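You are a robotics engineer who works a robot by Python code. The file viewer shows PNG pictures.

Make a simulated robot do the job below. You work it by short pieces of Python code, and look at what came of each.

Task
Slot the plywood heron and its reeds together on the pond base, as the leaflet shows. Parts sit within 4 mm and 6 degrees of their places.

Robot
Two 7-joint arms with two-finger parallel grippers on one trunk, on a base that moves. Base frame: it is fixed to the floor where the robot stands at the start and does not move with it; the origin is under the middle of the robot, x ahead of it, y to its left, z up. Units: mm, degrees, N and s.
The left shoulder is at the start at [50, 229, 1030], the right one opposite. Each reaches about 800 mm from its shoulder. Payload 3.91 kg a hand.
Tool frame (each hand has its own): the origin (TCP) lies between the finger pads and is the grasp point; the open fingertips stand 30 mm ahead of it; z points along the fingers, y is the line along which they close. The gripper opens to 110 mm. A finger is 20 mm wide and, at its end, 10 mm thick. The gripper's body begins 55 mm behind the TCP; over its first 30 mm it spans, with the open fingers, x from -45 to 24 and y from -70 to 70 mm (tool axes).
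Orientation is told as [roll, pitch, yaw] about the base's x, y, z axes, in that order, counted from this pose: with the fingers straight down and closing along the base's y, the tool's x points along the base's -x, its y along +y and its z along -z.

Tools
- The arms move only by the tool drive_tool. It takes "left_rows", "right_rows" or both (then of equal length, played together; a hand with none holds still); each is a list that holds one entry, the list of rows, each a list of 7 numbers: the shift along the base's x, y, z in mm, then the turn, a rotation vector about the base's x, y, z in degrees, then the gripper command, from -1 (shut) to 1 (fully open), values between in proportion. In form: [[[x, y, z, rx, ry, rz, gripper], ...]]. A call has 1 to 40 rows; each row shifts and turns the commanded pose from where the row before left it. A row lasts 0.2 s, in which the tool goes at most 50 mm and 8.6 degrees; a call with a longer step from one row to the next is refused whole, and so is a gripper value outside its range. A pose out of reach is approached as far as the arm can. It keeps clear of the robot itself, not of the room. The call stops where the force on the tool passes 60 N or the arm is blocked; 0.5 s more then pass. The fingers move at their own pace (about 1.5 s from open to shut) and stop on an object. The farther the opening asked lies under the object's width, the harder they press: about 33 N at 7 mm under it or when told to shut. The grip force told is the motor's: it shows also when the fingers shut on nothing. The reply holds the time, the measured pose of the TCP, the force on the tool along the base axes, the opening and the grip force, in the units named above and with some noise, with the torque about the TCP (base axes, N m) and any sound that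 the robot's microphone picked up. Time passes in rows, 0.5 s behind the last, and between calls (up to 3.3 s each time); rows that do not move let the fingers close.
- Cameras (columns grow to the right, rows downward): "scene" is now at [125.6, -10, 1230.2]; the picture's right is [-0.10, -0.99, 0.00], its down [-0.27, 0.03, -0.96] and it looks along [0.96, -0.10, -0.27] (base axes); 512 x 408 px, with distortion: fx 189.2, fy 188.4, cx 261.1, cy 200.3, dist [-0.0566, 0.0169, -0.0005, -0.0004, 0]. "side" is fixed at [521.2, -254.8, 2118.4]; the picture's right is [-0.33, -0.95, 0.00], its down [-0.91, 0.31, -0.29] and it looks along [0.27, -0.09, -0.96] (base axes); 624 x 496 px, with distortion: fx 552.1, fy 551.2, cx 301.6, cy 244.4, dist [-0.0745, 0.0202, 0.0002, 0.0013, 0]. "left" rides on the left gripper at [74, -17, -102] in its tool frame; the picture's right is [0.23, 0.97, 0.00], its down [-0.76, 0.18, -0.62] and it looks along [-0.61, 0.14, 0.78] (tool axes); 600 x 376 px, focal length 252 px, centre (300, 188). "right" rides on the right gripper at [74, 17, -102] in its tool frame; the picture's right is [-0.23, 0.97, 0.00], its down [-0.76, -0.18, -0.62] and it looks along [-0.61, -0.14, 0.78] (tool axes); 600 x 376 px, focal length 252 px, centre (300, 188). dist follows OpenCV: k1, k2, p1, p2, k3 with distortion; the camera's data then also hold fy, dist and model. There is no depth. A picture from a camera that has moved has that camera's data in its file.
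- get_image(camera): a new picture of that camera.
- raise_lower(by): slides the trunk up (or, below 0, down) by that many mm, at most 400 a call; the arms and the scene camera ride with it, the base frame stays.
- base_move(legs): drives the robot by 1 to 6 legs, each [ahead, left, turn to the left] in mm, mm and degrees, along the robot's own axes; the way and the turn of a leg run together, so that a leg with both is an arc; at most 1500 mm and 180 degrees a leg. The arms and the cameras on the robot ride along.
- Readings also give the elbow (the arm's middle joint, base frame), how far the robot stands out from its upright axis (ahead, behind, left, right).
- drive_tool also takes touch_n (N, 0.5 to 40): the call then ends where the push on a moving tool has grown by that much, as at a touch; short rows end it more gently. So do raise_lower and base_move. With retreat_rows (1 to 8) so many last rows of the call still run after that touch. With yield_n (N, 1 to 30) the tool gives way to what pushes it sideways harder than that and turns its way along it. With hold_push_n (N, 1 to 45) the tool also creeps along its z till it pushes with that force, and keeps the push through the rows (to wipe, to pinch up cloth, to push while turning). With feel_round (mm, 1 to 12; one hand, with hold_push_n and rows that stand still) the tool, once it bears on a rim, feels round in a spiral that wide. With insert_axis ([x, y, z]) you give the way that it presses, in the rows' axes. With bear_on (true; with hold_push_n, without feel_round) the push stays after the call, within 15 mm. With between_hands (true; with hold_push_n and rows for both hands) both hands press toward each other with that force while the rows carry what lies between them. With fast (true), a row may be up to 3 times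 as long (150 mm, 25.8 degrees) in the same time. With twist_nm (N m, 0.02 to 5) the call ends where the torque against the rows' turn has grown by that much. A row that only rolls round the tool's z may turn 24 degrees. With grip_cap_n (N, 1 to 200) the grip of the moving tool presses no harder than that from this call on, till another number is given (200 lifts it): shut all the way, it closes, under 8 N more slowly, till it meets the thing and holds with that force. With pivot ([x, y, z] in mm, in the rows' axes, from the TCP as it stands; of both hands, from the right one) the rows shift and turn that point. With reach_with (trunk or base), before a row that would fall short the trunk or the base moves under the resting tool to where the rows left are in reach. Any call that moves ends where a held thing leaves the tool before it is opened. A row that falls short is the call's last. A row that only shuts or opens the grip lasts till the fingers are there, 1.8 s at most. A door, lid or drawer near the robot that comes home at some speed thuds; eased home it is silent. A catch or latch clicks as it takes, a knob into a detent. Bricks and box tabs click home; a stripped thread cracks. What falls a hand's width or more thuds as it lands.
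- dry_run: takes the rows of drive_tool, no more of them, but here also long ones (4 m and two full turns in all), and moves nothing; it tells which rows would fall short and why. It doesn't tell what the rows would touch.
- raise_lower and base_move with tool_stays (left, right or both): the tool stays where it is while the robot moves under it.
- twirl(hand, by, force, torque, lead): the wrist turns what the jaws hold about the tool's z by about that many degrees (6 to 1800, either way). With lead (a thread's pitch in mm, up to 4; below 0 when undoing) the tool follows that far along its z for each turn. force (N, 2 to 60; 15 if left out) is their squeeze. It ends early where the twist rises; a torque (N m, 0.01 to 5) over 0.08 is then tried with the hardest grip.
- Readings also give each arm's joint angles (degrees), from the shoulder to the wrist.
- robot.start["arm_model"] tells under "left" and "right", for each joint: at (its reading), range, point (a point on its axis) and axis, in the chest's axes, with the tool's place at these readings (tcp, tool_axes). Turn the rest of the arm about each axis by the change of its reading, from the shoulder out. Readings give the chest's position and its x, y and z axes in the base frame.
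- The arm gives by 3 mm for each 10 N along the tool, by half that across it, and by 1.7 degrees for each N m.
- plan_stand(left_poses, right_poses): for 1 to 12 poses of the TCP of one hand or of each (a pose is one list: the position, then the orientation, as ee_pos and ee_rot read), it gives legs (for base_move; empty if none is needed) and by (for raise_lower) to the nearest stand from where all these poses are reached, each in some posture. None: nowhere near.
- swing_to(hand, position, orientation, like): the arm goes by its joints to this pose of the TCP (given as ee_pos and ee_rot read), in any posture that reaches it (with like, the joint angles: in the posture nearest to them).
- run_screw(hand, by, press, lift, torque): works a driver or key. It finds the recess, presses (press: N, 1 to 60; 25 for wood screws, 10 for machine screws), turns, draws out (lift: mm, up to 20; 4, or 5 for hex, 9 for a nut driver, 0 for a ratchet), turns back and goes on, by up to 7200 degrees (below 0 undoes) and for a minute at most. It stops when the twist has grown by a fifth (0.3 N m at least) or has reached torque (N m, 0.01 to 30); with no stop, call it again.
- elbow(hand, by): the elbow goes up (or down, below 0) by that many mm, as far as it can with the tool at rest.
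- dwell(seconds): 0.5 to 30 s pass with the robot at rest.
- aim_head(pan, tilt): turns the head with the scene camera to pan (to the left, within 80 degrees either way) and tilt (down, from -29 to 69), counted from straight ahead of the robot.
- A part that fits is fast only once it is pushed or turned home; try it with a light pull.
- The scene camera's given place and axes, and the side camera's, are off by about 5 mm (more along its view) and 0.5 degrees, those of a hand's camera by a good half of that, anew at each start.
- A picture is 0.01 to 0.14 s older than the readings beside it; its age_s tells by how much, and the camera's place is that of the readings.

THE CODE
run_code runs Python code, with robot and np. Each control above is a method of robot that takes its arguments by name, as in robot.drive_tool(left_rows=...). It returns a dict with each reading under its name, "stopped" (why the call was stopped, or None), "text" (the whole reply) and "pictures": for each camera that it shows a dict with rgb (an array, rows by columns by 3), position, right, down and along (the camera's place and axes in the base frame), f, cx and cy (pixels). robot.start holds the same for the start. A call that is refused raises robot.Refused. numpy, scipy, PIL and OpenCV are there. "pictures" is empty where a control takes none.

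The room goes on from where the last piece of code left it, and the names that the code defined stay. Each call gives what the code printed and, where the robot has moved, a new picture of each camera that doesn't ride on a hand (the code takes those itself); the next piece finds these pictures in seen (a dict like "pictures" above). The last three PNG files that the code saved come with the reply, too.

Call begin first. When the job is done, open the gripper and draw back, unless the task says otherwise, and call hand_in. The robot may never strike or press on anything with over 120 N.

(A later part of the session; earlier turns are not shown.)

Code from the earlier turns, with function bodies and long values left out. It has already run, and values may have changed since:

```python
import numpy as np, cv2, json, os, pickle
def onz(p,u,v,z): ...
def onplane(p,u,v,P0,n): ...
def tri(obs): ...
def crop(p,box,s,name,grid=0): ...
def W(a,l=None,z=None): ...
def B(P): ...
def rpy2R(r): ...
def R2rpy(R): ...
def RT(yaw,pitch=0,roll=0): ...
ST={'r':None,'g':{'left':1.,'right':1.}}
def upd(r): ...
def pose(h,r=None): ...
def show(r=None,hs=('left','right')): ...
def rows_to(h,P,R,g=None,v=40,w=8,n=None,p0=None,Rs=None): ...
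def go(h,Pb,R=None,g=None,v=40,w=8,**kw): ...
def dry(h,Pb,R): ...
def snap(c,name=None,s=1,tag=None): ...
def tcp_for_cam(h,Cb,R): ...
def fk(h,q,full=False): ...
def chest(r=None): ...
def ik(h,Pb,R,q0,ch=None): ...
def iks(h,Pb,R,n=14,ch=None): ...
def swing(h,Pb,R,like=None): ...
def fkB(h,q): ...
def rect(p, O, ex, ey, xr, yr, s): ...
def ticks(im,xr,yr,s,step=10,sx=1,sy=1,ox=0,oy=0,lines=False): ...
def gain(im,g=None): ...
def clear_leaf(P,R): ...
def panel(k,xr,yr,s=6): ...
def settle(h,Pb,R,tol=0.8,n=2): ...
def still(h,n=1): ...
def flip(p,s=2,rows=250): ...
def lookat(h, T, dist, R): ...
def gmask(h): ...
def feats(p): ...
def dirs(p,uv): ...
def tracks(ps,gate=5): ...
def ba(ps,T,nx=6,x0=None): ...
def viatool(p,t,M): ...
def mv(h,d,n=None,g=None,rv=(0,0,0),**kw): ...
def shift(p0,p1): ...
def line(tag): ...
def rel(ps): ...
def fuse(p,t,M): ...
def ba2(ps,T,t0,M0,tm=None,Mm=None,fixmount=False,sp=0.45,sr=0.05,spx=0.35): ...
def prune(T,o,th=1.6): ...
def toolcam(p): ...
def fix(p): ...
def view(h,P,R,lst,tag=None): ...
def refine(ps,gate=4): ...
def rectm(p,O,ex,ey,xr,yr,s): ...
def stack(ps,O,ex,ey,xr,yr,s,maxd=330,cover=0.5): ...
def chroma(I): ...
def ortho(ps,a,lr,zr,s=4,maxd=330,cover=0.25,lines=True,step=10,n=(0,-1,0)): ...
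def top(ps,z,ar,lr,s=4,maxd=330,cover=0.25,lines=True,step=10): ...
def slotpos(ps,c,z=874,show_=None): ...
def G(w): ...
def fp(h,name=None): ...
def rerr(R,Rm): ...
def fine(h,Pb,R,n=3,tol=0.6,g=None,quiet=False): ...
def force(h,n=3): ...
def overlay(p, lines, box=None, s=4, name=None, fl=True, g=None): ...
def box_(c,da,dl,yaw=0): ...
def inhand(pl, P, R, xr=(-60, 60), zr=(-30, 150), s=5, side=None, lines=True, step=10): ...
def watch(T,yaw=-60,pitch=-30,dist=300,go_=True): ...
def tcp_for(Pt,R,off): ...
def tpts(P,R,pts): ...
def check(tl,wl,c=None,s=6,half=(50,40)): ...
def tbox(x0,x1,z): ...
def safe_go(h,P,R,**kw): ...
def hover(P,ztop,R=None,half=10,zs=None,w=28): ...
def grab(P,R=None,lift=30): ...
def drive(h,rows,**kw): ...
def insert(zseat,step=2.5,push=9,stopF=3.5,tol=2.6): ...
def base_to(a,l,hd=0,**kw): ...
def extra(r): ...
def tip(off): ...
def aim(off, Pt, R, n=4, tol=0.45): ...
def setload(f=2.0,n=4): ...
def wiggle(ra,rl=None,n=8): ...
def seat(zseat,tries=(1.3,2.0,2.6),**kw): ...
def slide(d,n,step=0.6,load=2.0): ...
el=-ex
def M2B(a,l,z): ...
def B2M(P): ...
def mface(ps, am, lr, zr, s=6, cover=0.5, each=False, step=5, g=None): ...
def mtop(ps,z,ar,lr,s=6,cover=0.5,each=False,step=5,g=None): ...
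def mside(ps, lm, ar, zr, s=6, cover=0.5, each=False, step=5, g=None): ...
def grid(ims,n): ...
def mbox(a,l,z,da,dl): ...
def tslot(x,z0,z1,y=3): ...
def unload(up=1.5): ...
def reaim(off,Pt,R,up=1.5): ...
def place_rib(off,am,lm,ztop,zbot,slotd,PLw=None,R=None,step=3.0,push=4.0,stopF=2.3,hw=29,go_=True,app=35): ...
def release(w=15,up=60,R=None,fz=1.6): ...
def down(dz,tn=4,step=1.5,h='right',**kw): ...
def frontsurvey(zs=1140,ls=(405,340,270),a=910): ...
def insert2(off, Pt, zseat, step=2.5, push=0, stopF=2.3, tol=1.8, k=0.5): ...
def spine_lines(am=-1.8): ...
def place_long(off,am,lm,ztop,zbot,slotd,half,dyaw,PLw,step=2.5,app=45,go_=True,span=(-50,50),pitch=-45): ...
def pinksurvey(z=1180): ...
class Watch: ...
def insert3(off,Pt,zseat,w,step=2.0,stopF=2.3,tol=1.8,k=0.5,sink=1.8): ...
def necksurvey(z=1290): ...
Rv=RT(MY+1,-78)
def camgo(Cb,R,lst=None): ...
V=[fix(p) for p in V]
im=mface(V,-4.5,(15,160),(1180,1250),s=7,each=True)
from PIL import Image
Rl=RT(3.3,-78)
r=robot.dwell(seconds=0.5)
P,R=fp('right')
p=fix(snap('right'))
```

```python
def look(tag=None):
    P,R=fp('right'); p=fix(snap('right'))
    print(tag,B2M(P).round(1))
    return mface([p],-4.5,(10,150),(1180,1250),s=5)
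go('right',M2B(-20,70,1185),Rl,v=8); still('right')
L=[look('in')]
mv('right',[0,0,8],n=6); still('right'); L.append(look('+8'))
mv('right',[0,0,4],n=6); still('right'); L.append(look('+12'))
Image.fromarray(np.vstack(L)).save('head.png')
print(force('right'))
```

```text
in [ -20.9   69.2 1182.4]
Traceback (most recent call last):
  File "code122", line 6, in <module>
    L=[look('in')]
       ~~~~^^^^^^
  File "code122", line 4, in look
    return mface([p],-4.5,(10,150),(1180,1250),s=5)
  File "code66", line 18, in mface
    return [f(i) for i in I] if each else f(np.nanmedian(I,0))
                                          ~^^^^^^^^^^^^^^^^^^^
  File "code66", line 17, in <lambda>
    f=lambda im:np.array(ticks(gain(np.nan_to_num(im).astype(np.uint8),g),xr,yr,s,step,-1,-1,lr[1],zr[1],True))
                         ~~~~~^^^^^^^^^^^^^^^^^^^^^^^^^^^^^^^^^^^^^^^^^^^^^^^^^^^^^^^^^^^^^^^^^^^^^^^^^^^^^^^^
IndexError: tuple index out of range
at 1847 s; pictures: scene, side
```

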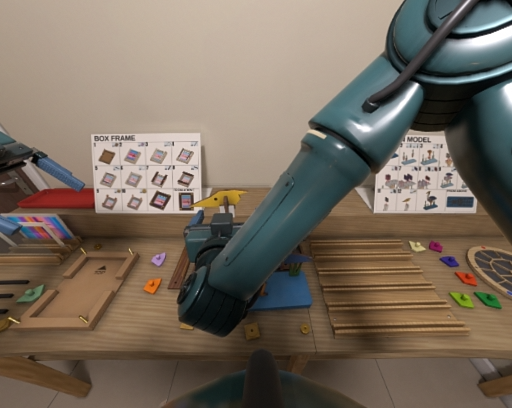

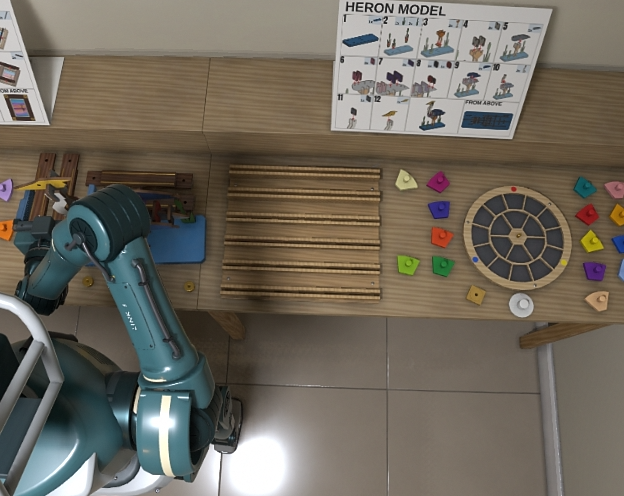

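```python
def lookh(tag=None):
    P,R=fp('right'); p=fix(snap('right'))
    print(tag,B2M(P).round(1))
    global lastp; lastp=p
    return mface([p],-4.5,(10,150),(1170,1245),s=5,cover=0.05)
LL=[lookh('in')]
Image.fromarray(lastp['rgb'][::-1,::-1]).resize((1200,752)).save('raw.png')
mv('right',[0,0,8],n=6); still('right'); LL.append(lookh('+8'))
mv('right',[0,0,4],n=6); still('right'); LL.append(lookh('+12'))
Image.fromarray(np.vstack(LL)).save('head.png')
print(force('right'))
```

```text
in [ -20.9   69.2 1182.4]
+8 [ -22.1   69.  1191.7]
+12 [ -22.2   67.8 1196.5]
(array([ 0.3, -0.4,  0.7]), array([ 0., -0.,  0.]))
at 1852 s; pictures: scene, side, raw.png, head.png
```

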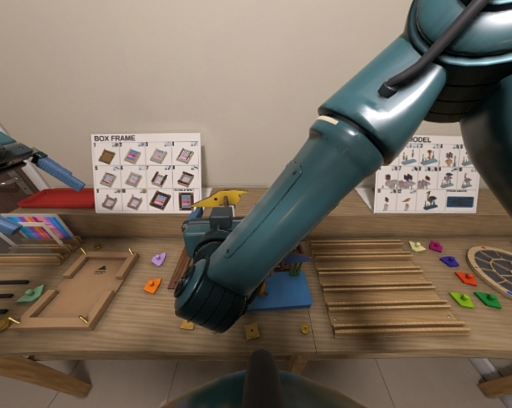

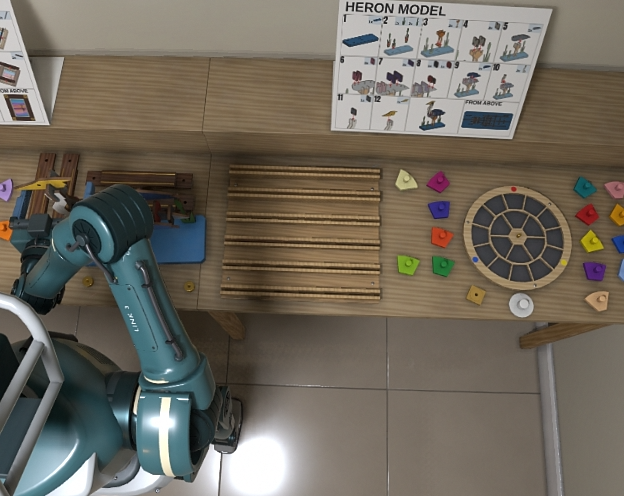

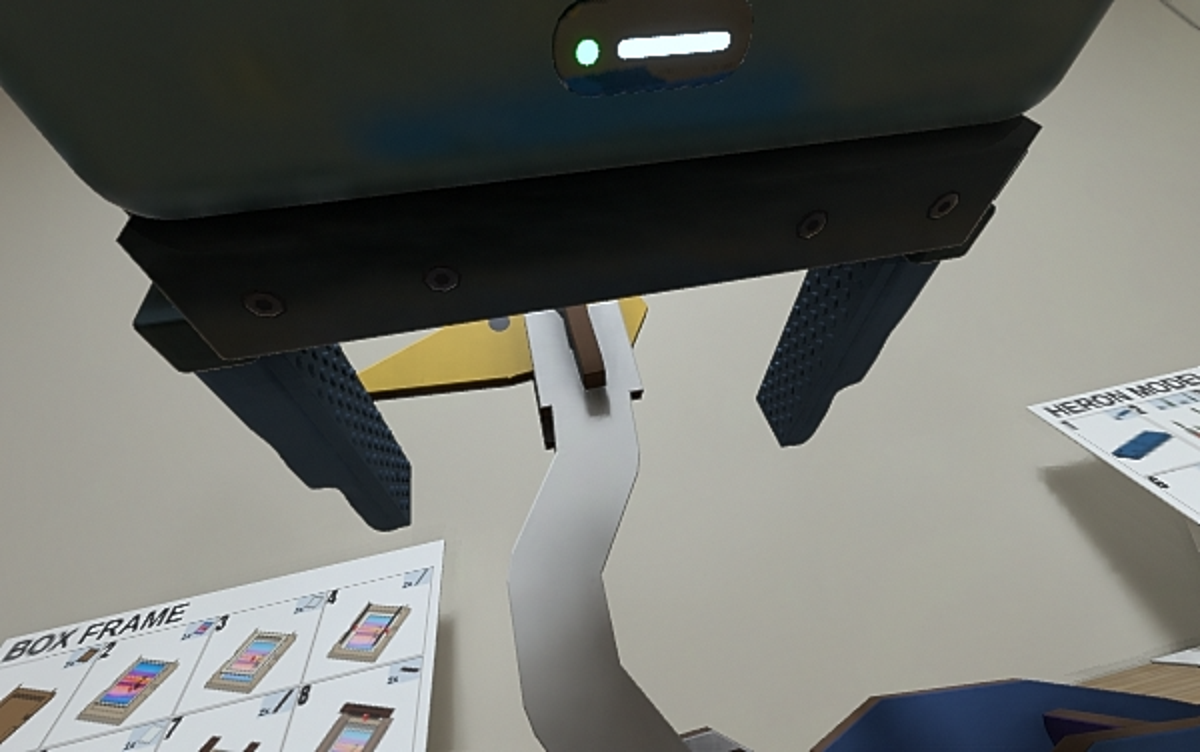

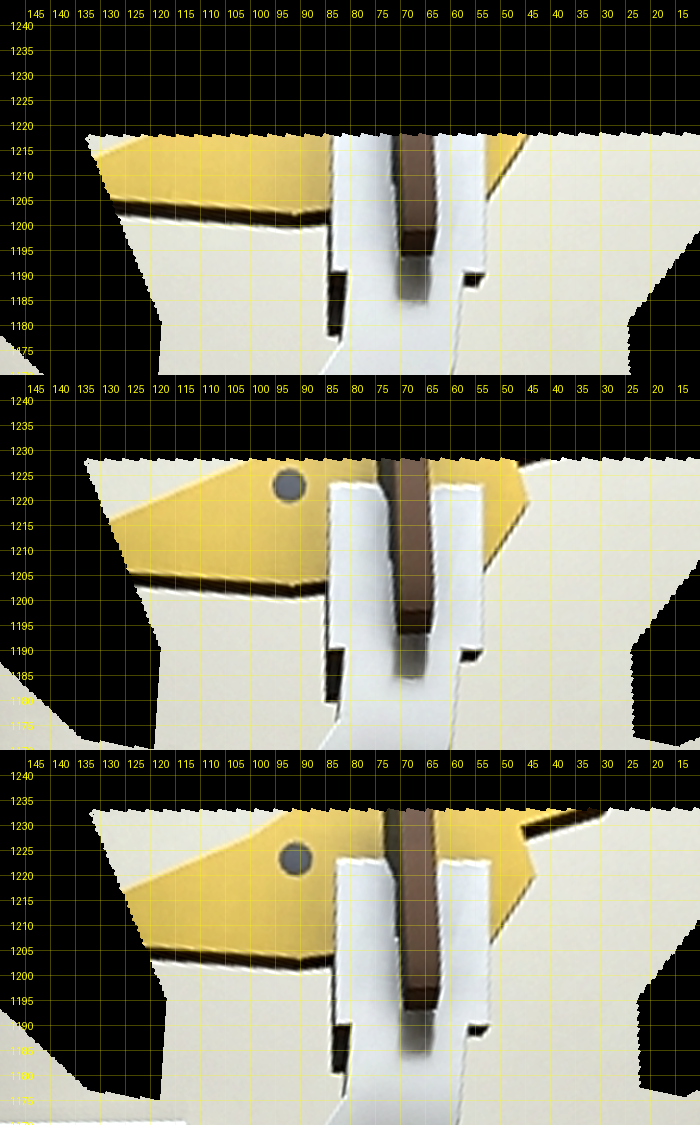

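```python
def lookh(tag=None):
    P,R=fp('right'); p=fix(snap('right'))
    print(tag,B2M(P).round(1),force('right')[0])
    global lastp; lastp=p
    return mface([p],-4.5,(15,135),(1180,1250),s=5,cover=0.05)
LL=[]
for i in range(4):
    mv('right',[0,0,3],n=6); still('right'); LL.append(lookh(i))
Image.fromarray(np.vstack([np.hstack(LL[:2]),np.hstack(LL[2:])])).save('head.png')
```

```text
0 [ -22.3   69.5 1199.2] [-0.3  0.6 -0.2]
1 [ -22.6   68.3 1202.1] [ 0.3 -0.1 -0.6]
2 [ -22.8   68.5 1205.6] [ 0.1  0.1 -1.2]
3 [ -23.4   68.5 1207.7] [0.1 0.6 0.2]
at 1862 s; pictures: scene, side, head.png
```

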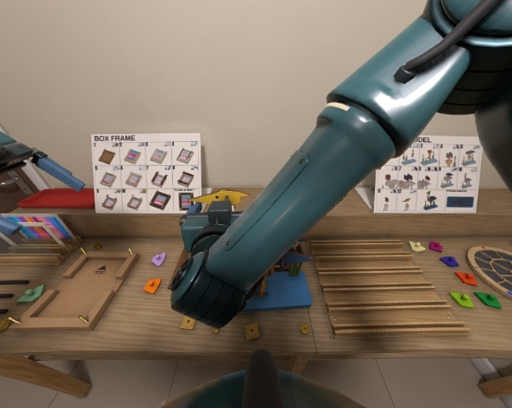

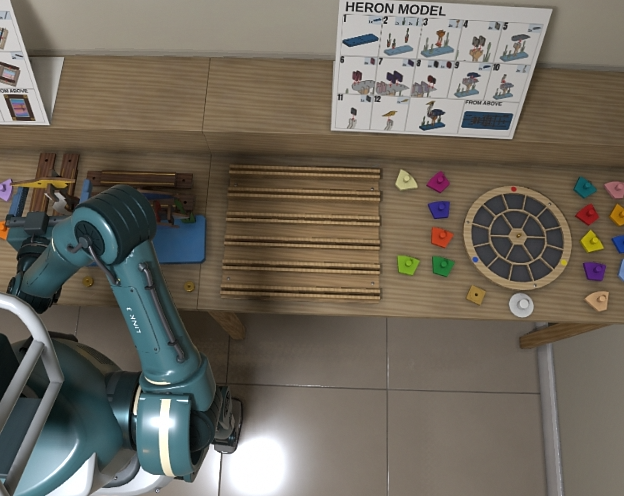

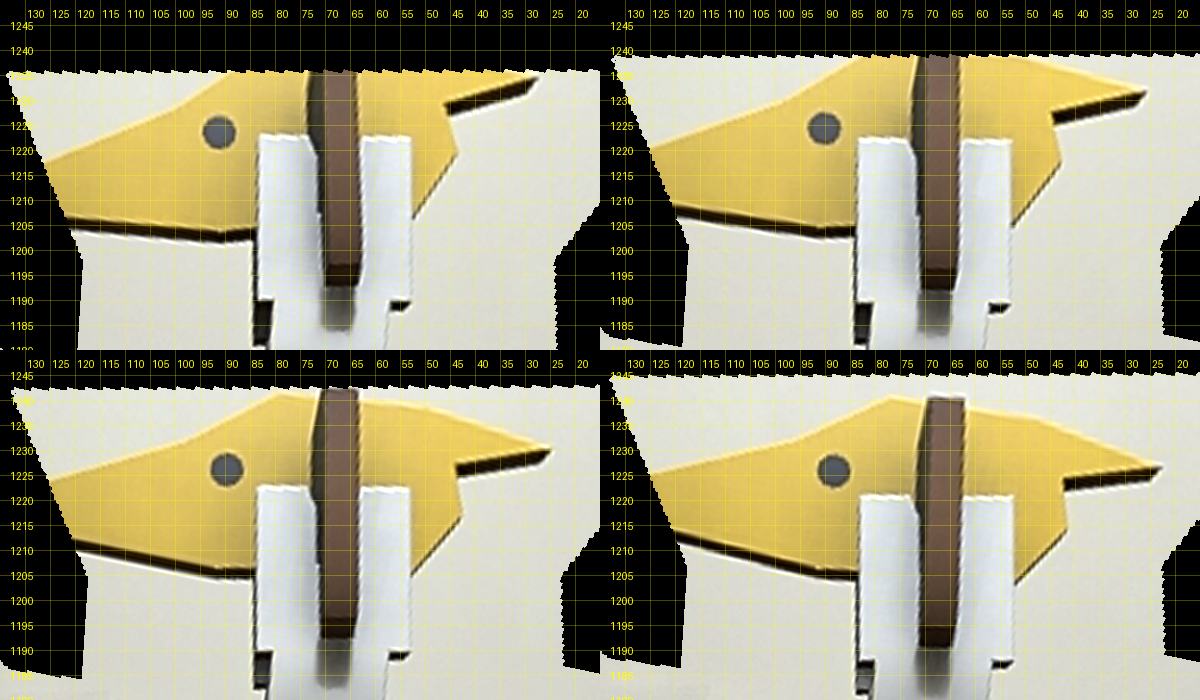

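```python
LL=[]
for i in range(2):
    mv('right',[0,0,2.5],n=6); still('right'); LL.append(lookh(i))
Image.fromarray(np.hstack(LL)).save('head.png')
```

```text
0 [ -23.1   68.8 1210.6] [-0.4 -0.5  0.4]
1 [ -22.5   69.  1212. ] [-0.  -0.5 -0.3]
at 1866 s; pictures: scene, side, head.png
```

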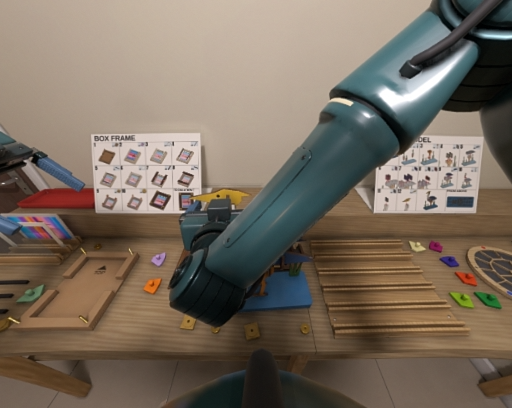

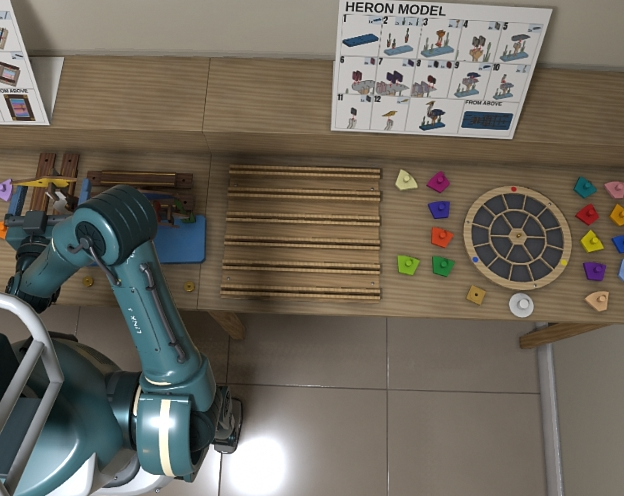

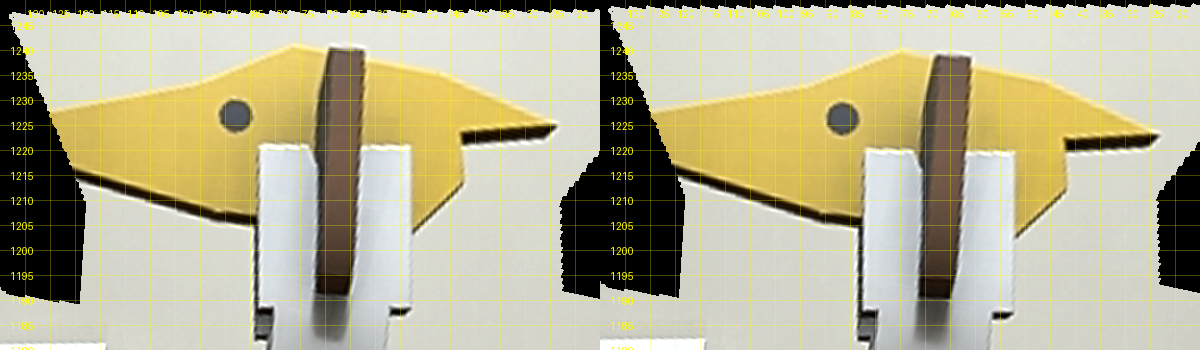

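```python
LL=[]
for i in range(6):
    mv('right',[0,0,-3],n=10); still('right'); LL.append(lookh(i))
Image.fromarray(np.vstack([np.hstack(LL[:2]),np.hstack(LL[2:4]),np.hstack(LL[4:])])).save('head.png')
```

```text
0 [ -22.1   68.6 1210. ] [-0.1  0.6  0.2]
1 [ -22.1   68.9 1206.9] [ 0.3  0.1 -0.6]
2 [ -22.6   68.7 1203.9] [ 0.1  0.  -0.5]
3 [ -22.1   68.6 1201.1] [-0.1  0.3  0.5]
4 [ -21.9   69.2 1198.9] [-0.2  0.2 -0.7]
5 [ -22.5   67.7 1195.5] [0.6 0.6 1.1]
at 1885 s; pictures: scene, side, head.png
```

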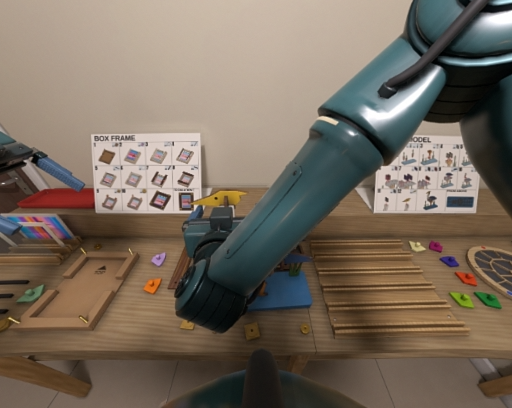

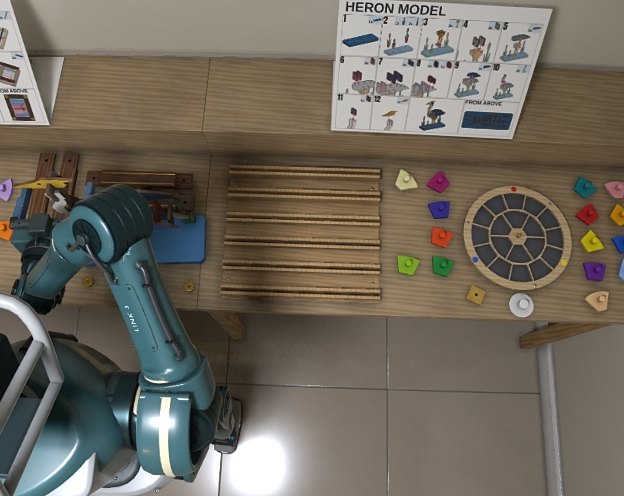

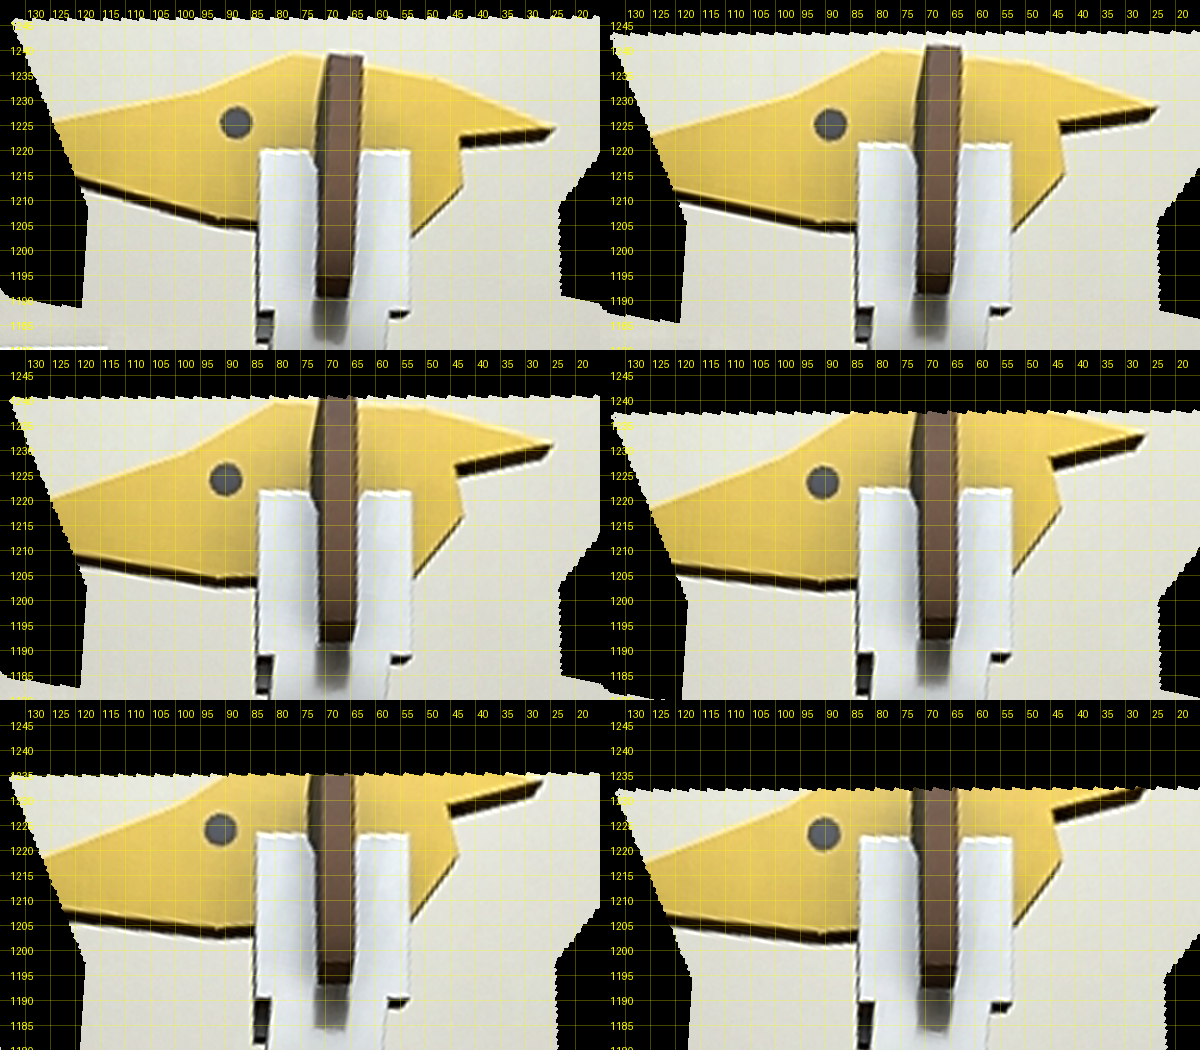

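```python
mv('right',[0,0,-9],n=6); still('right')
go('right',M2B(-58,70,1186),Rl,v=8); still('right')
safe_go('right',[872,430,1250],RT(3,-45))
def headviews():
    V=[]
    view('right',[872,440,1250],RT(3,-45),V)
    view('right',[872,428,1245],RT(3,-45),V)
    return [fix(p) for p in V]
V2=headviews()
im=mface(V2,-4.5,(15,160),(1180,1250),s=7,each=True)
Image.fromarray(np.vstack(im)).save('head.png')
def headpts(p):
    I=stack([p],M2B(-4.5,160,1250),-el,[0,0,-1],(0,145),(0,70),10,450,0.05)[0]
    I=np.nan_to_num(I); y=(I[...,0]+I[...,1])/2-I[...,2]
    m=(y>0.5*np.percentile(y[y>40],70)).astype(np.uint8)
    import cv2
    n,lab,st,cen=cv2.connectedComponentsWithStats(m); k=1+np.argmax(st[1:,4]); m=lab==k
    out={}
    def edge(l0,l1,top):
        xs=np.arange(int((160-l0)*10),int((160-l1)*10)); ys=[]
        for x in xs:
            w=np.nonzero(m[:,x])[0]; ys.append(w[0] if top else w[-1])
        return np.degrees(np.arctan(-np.polyfit(xs,ys,1)[0]))
    out['beak top']=edge(135,104,True); out['beak under']=edge(135,97,False); out['top']=edge(80,58,True); out['crest']=edge(52,35,True)
    return {k:round(v,1) for k,v in out.items()}
for p in V: print('before',headpts(p))
for p in V2: print('after',headpts(p))
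```

```text
short by 3.4 []
before {'beak top': np.float64(24.4), 'beak under': np.float64(-3.2), 'top': np.float64(2.9), 'crest': np.float64(-10.6)}
before {'beak top': np.float64(24.3), 'beak under': np.float64(-3.1), 'top': np.float64(2.8), 'crest': np.float64(-10.5)}
after {'beak top': np.float64(20.6), 'beak under': np.float64(-7.3), 'top': np.float64(-1.0), 'crest': np.float64(-14.0)}
after {'beak top': np.float64(20.6), 'beak under': np.float64(-7.3), 'top': np.float64(-1.0), 'crest': np.float64(-14.2)}
at 1892 s; pictures: scene, side, head.png
```

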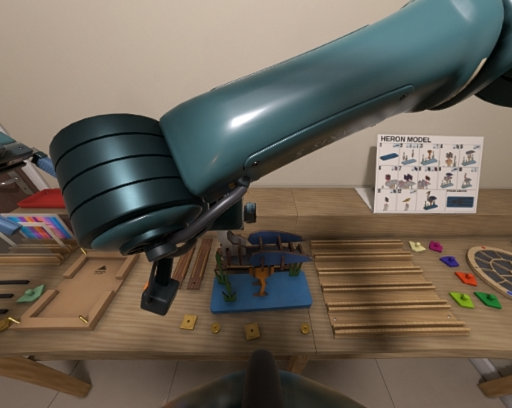

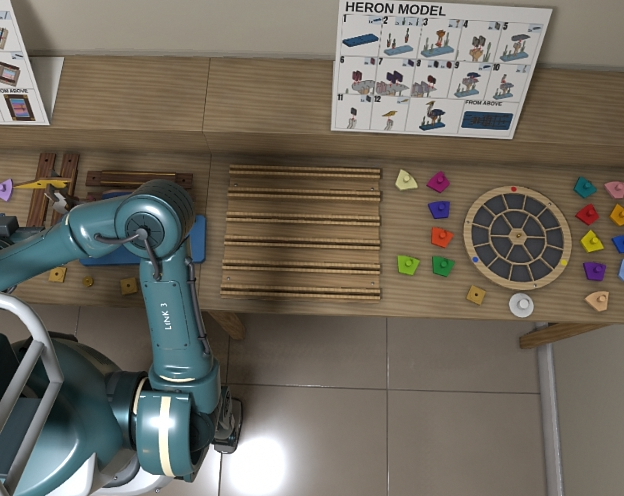

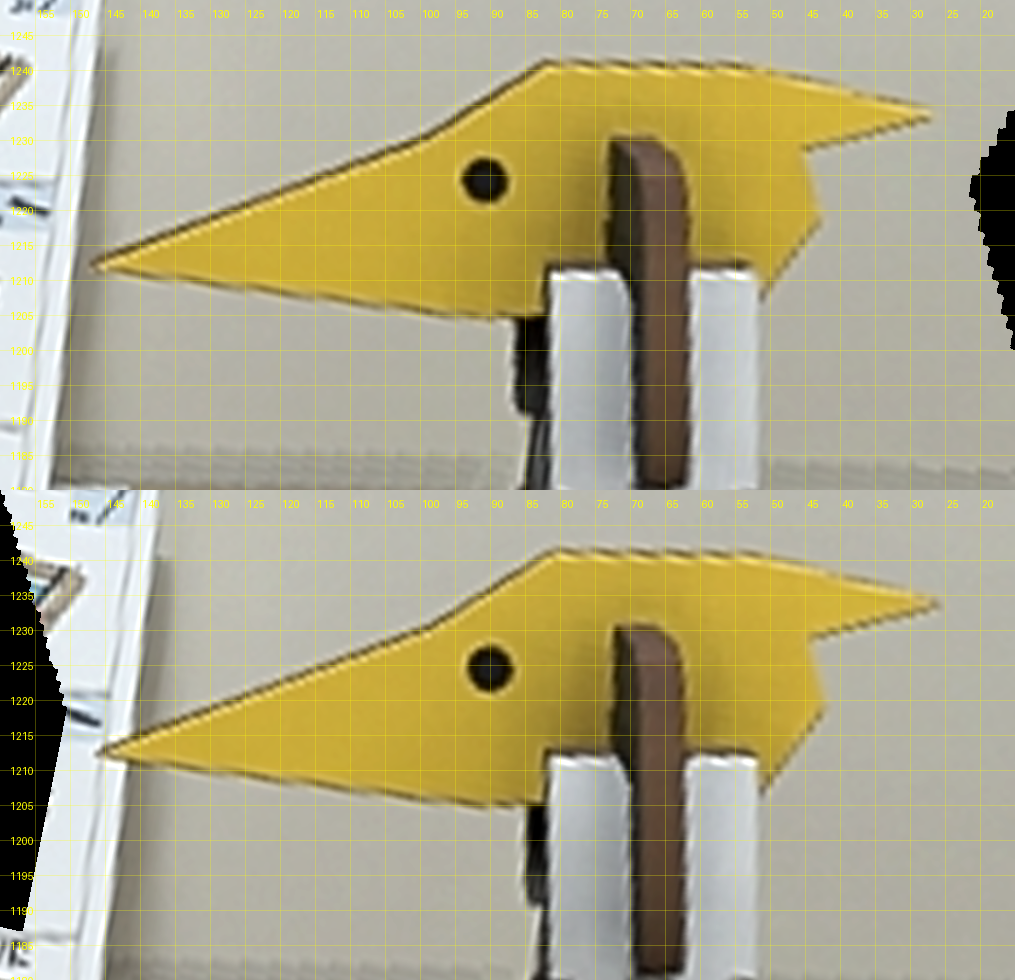

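```python
for i in range(4):
    robot.dwell(seconds=30)
    print(i,{k:float(v) for k,v in headpts(fix(snap('right'))).items()})
```

```text
0 {'beak top': 20.5, 'beak under': -7.3, 'top': -1.1, 'crest': -14.3}
1 {'beak top': 20.5, 'beak under': -7.3, 'top': -1.1, 'crest': -14.3}
2 {'beak top': 20.5, 'beak under': -7.3, 'top': -1.0, 'crest': -14.3}
3 {'beak top': 20.5, 'beak under': -7.3, 'top': -1.0, 'crest': -14.2}
at 2012 s; pictures: scene, side
```

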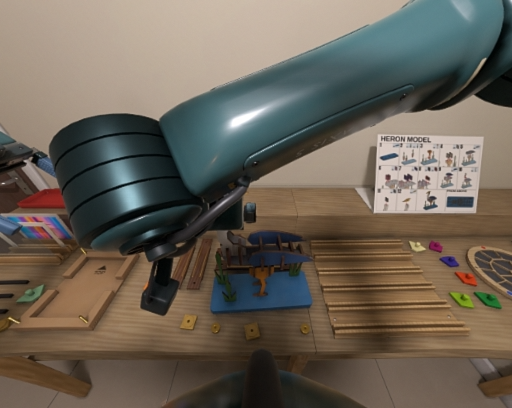

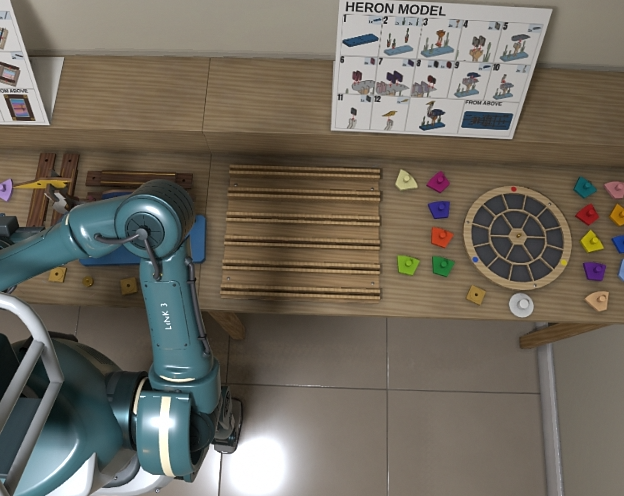

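```python
safe_go('right',[872,428,1310],RT(3,-40))
T=[]
view('right',[930,430,1315],RT(3,-15),T)
view('right',[985,430,1310],RT(3,0),T)
view('right',[1020,430,1310],RT(3,0),T)
T=[fix(p) for p in T]
print([B2M(B(p['position'])).round(0) for p in T])
ims=mtop(T,1235,(-45,45),(15,160),s=5,cover=0.05,each=True)
Image.fromarray(np.vstack(ims)).save('head.png')
```

```text
[array([-127.,  102., 1398.]), array([ -49.,  101., 1416.]), array([ -15.,   99., 1416.])]
at 2017 s; pictures: scene, side, head.png
```

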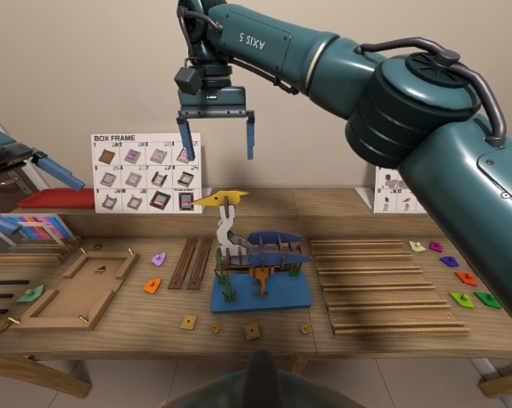

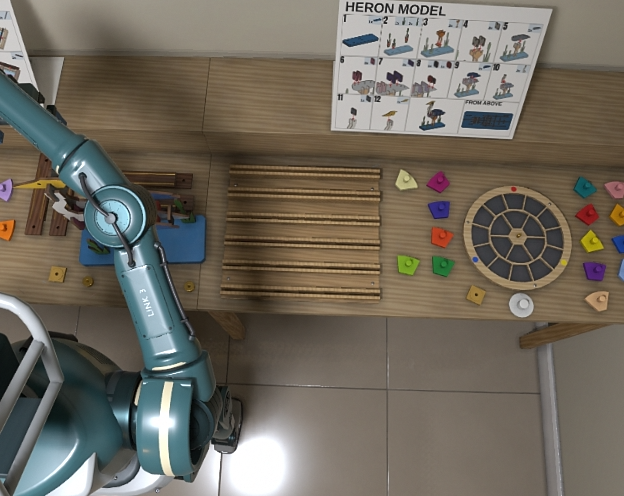

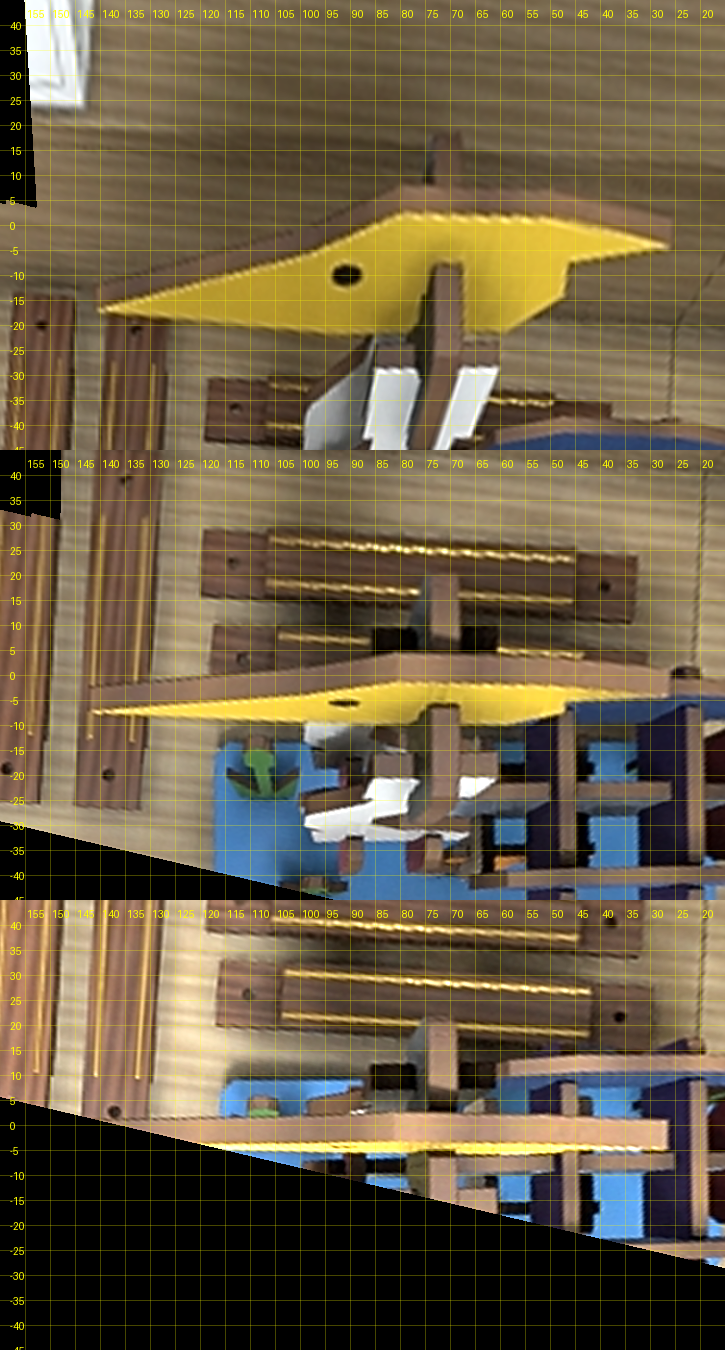

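```python
safe_go('right',[930,420,1325],RT(3,-15))
safe_go('right',[900,280,1320],RT(-10))
safe_go('right',[880,60,1250],RT(-90))
print(dry('right',[800,200,1130],RT(35,-35))[:150])
show()
robot.aim_head(pan=0,tilt=25)
p=snap('scene'); 
Image.fromarray(p['rgb'][130:330,150:350]).resize((1000,1000),Image.LANCZOS).save('final_scene.png')
p=snap('side')
Image.fromarray(p['rgb'][150:310,0:240]).resize((1200,800),Image.LANCZOS).save('final_side.png')
```

```text
short by 3.4 []
short by 3.4 []
short by 3.4 []
right hand would fall short: row 9, 10, 11, 12, 13, 14, 15, 16 (row 9: joint 4 at its end (1 is at the shoulder); short by 12.0 mm and 7.0 degrees; th
left B [ 897.5  721.9 1269.5] rpy [ -0.1 -40.2 -89.5] F [-0.5 -0.1 -0.5] w 109.9 0.1 q [ 79  82 -50  95 -49 104 119] elb [ 638.4  880.8 1266.8]
right B [ 876.9   61.4 1249.5] rpy [  0.    0.  -89.9] F [-0.7 -1.5  0.5] w 110.0 0.1 q [ 132   66 -104  117  -64  104  -38] elb [ 684.3 -153.  1356.2]
t 2021.8 robot [525.9 350.7] -0.2 chest z 1265.3 out [442.0, 295.0, 589.0, 570.0] stopped None
at 2023 s; pictures: scene, side, final_scene.png, final_side.png
```

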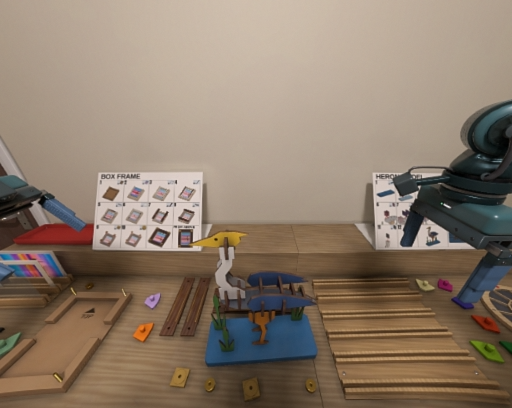

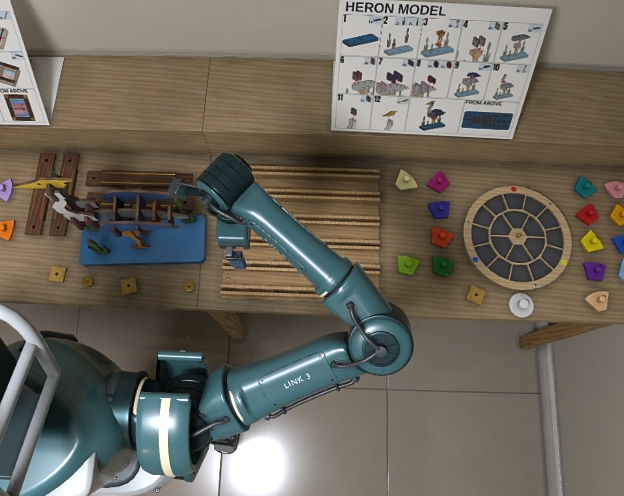

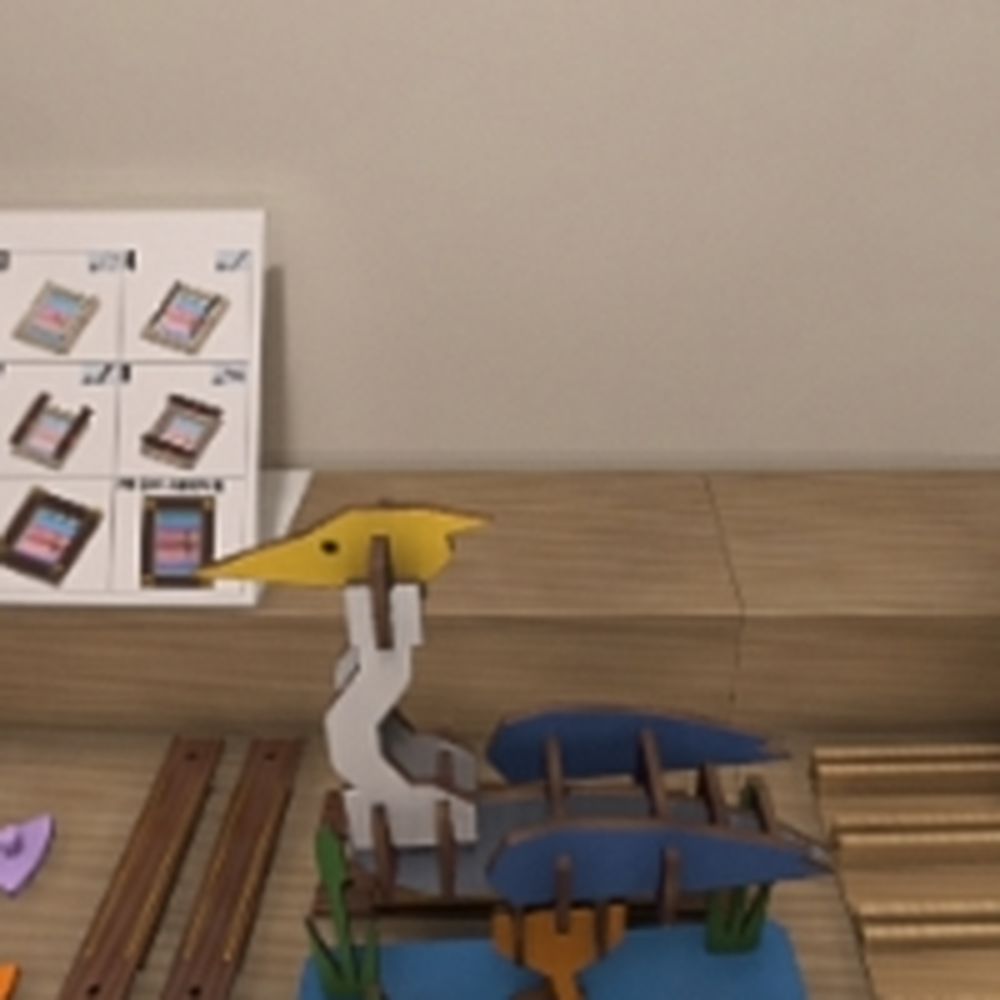

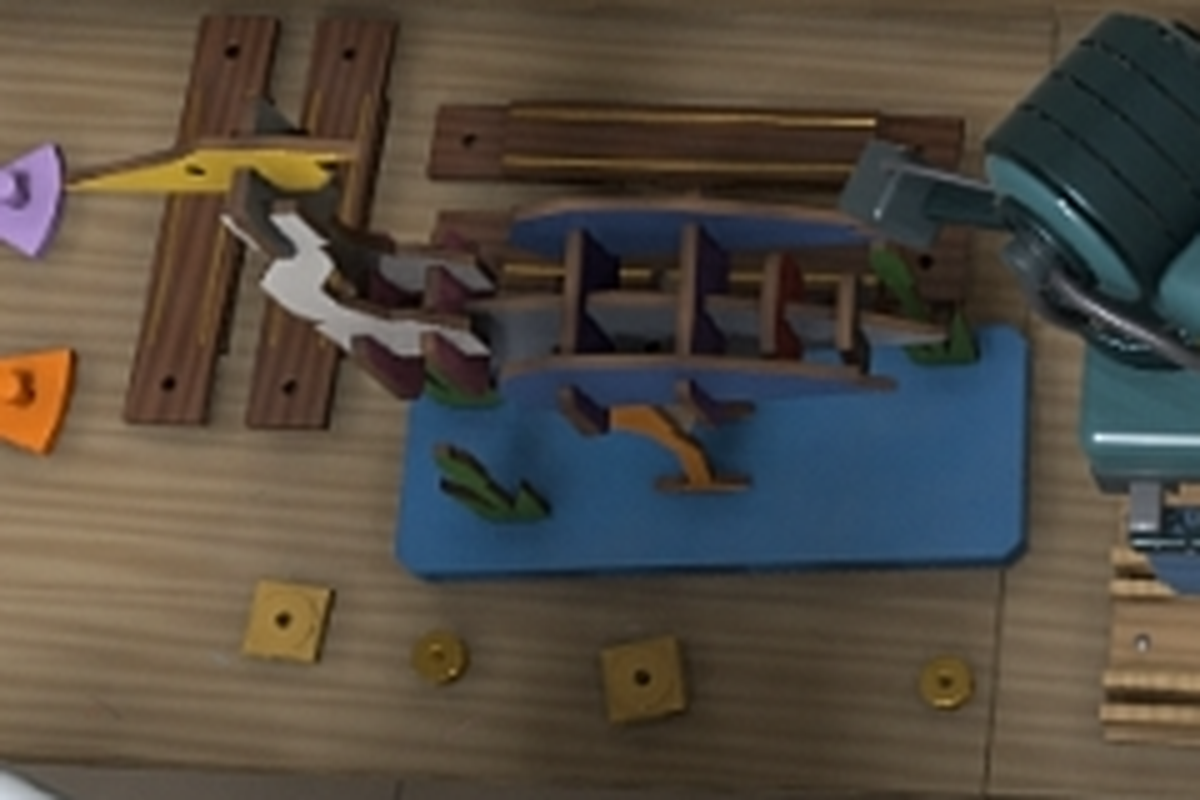

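```python
a=robot.start['pictures']['side']['rgb']; b=snap('side')['rgb']
Image.fromarray(np.vstack([a[100:340],b[100:340]])).resize((1248,960),Image.LANCZOS).save('cmp.png')
robot.aim_head(pan=0,tilt=35)
s=snap('scene')['rgb']
A=Image.fromarray(s[175:325,180:330]).resize((750,750),Image.LANCZOS)
Bm=Image.fromarray(b[85:140,405:460]).resize((750,750),Image.LANCZOS)
Image.fromarray(np.hstack([np.array(A),np.array(Bm)])).save('vs.png')
r=robot.dwell(seconds=1); print(r['text'][-330:])
```

```text
8.1]
right_elbow: [584.7, -387.1, 1356.2]
trunk travel left (down, up): [-486.0, 17.0]
robot x, y, heading: [616.4, 140.0, -21.1]
stands out: [442.0, 295.0, 589.0, 570.0]
chest position: [615.8, 138.7, 1265.3]
chest axes: [[0.9332, -0.3592, 0.0], [0.3592, 0.9332, 0.0], [0.0, 0.0, 1.0]]
head pan, tilt: [0.0, 35.1]
stops so far: 1
at 2025 s; pictures: scene, side, cmp.png, vs.png
```

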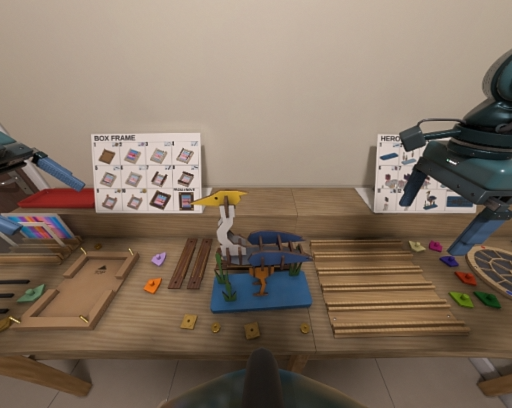

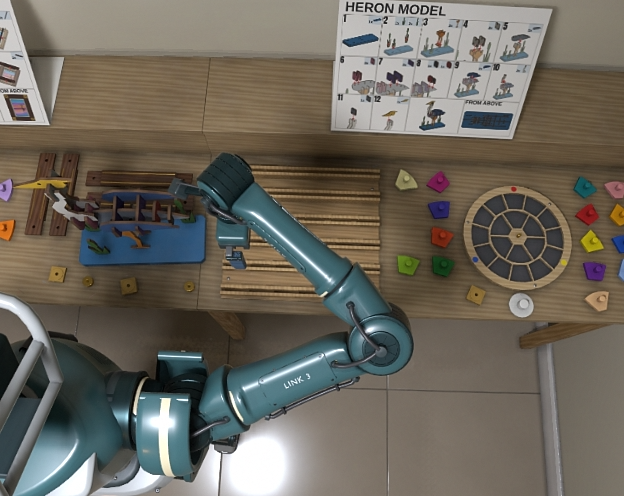

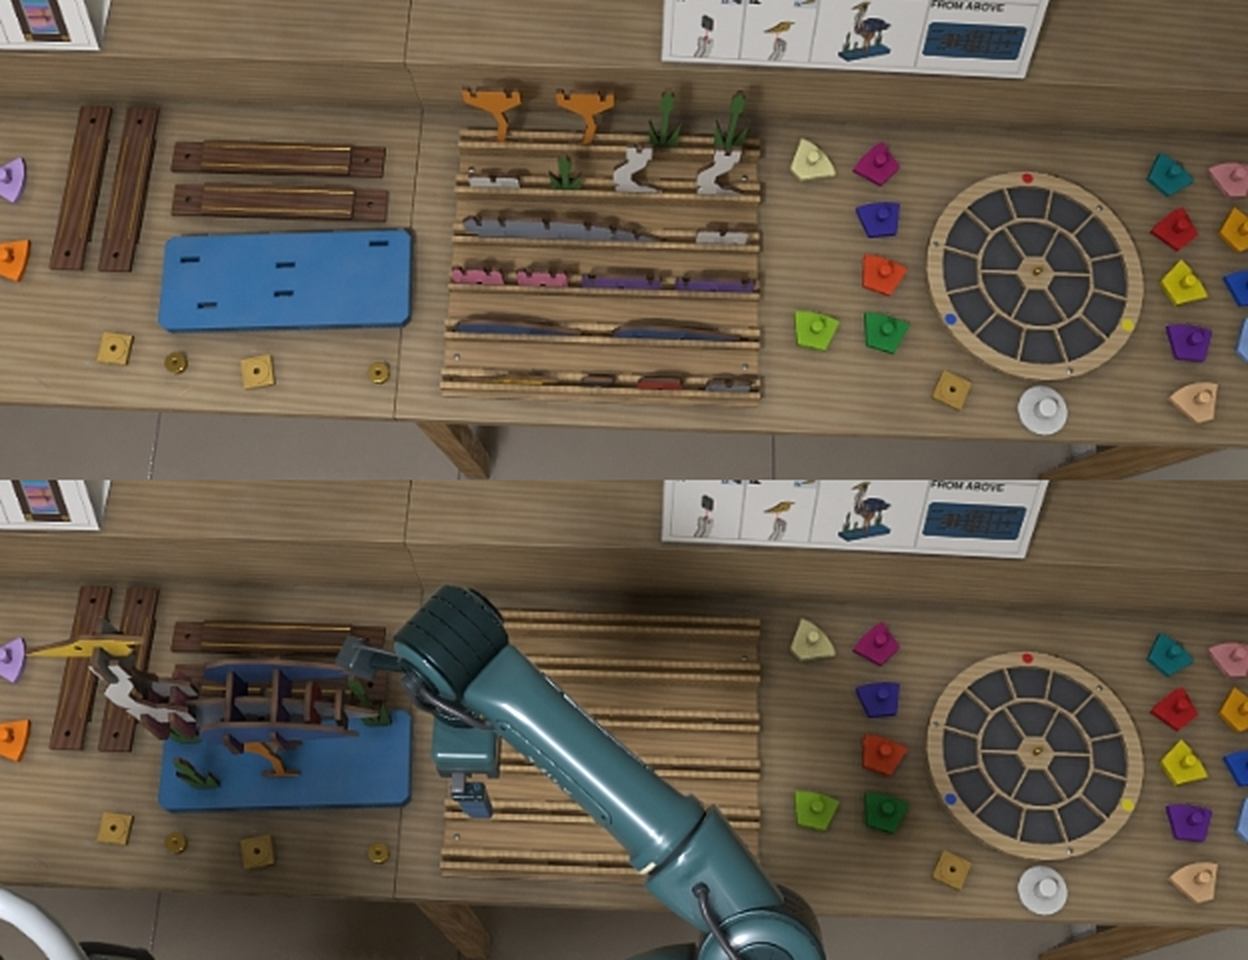

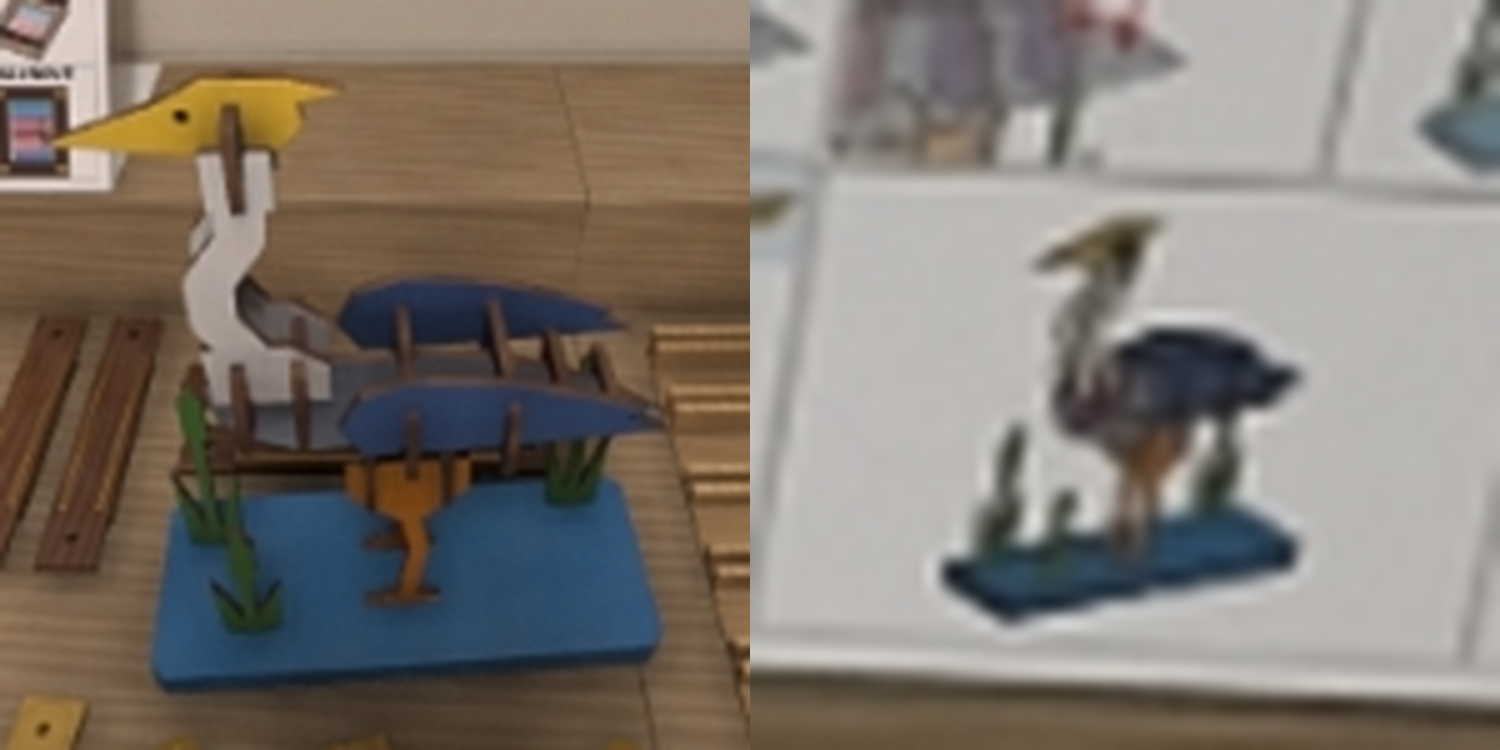

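Request:
hand_in()

```text
Handed in.
```

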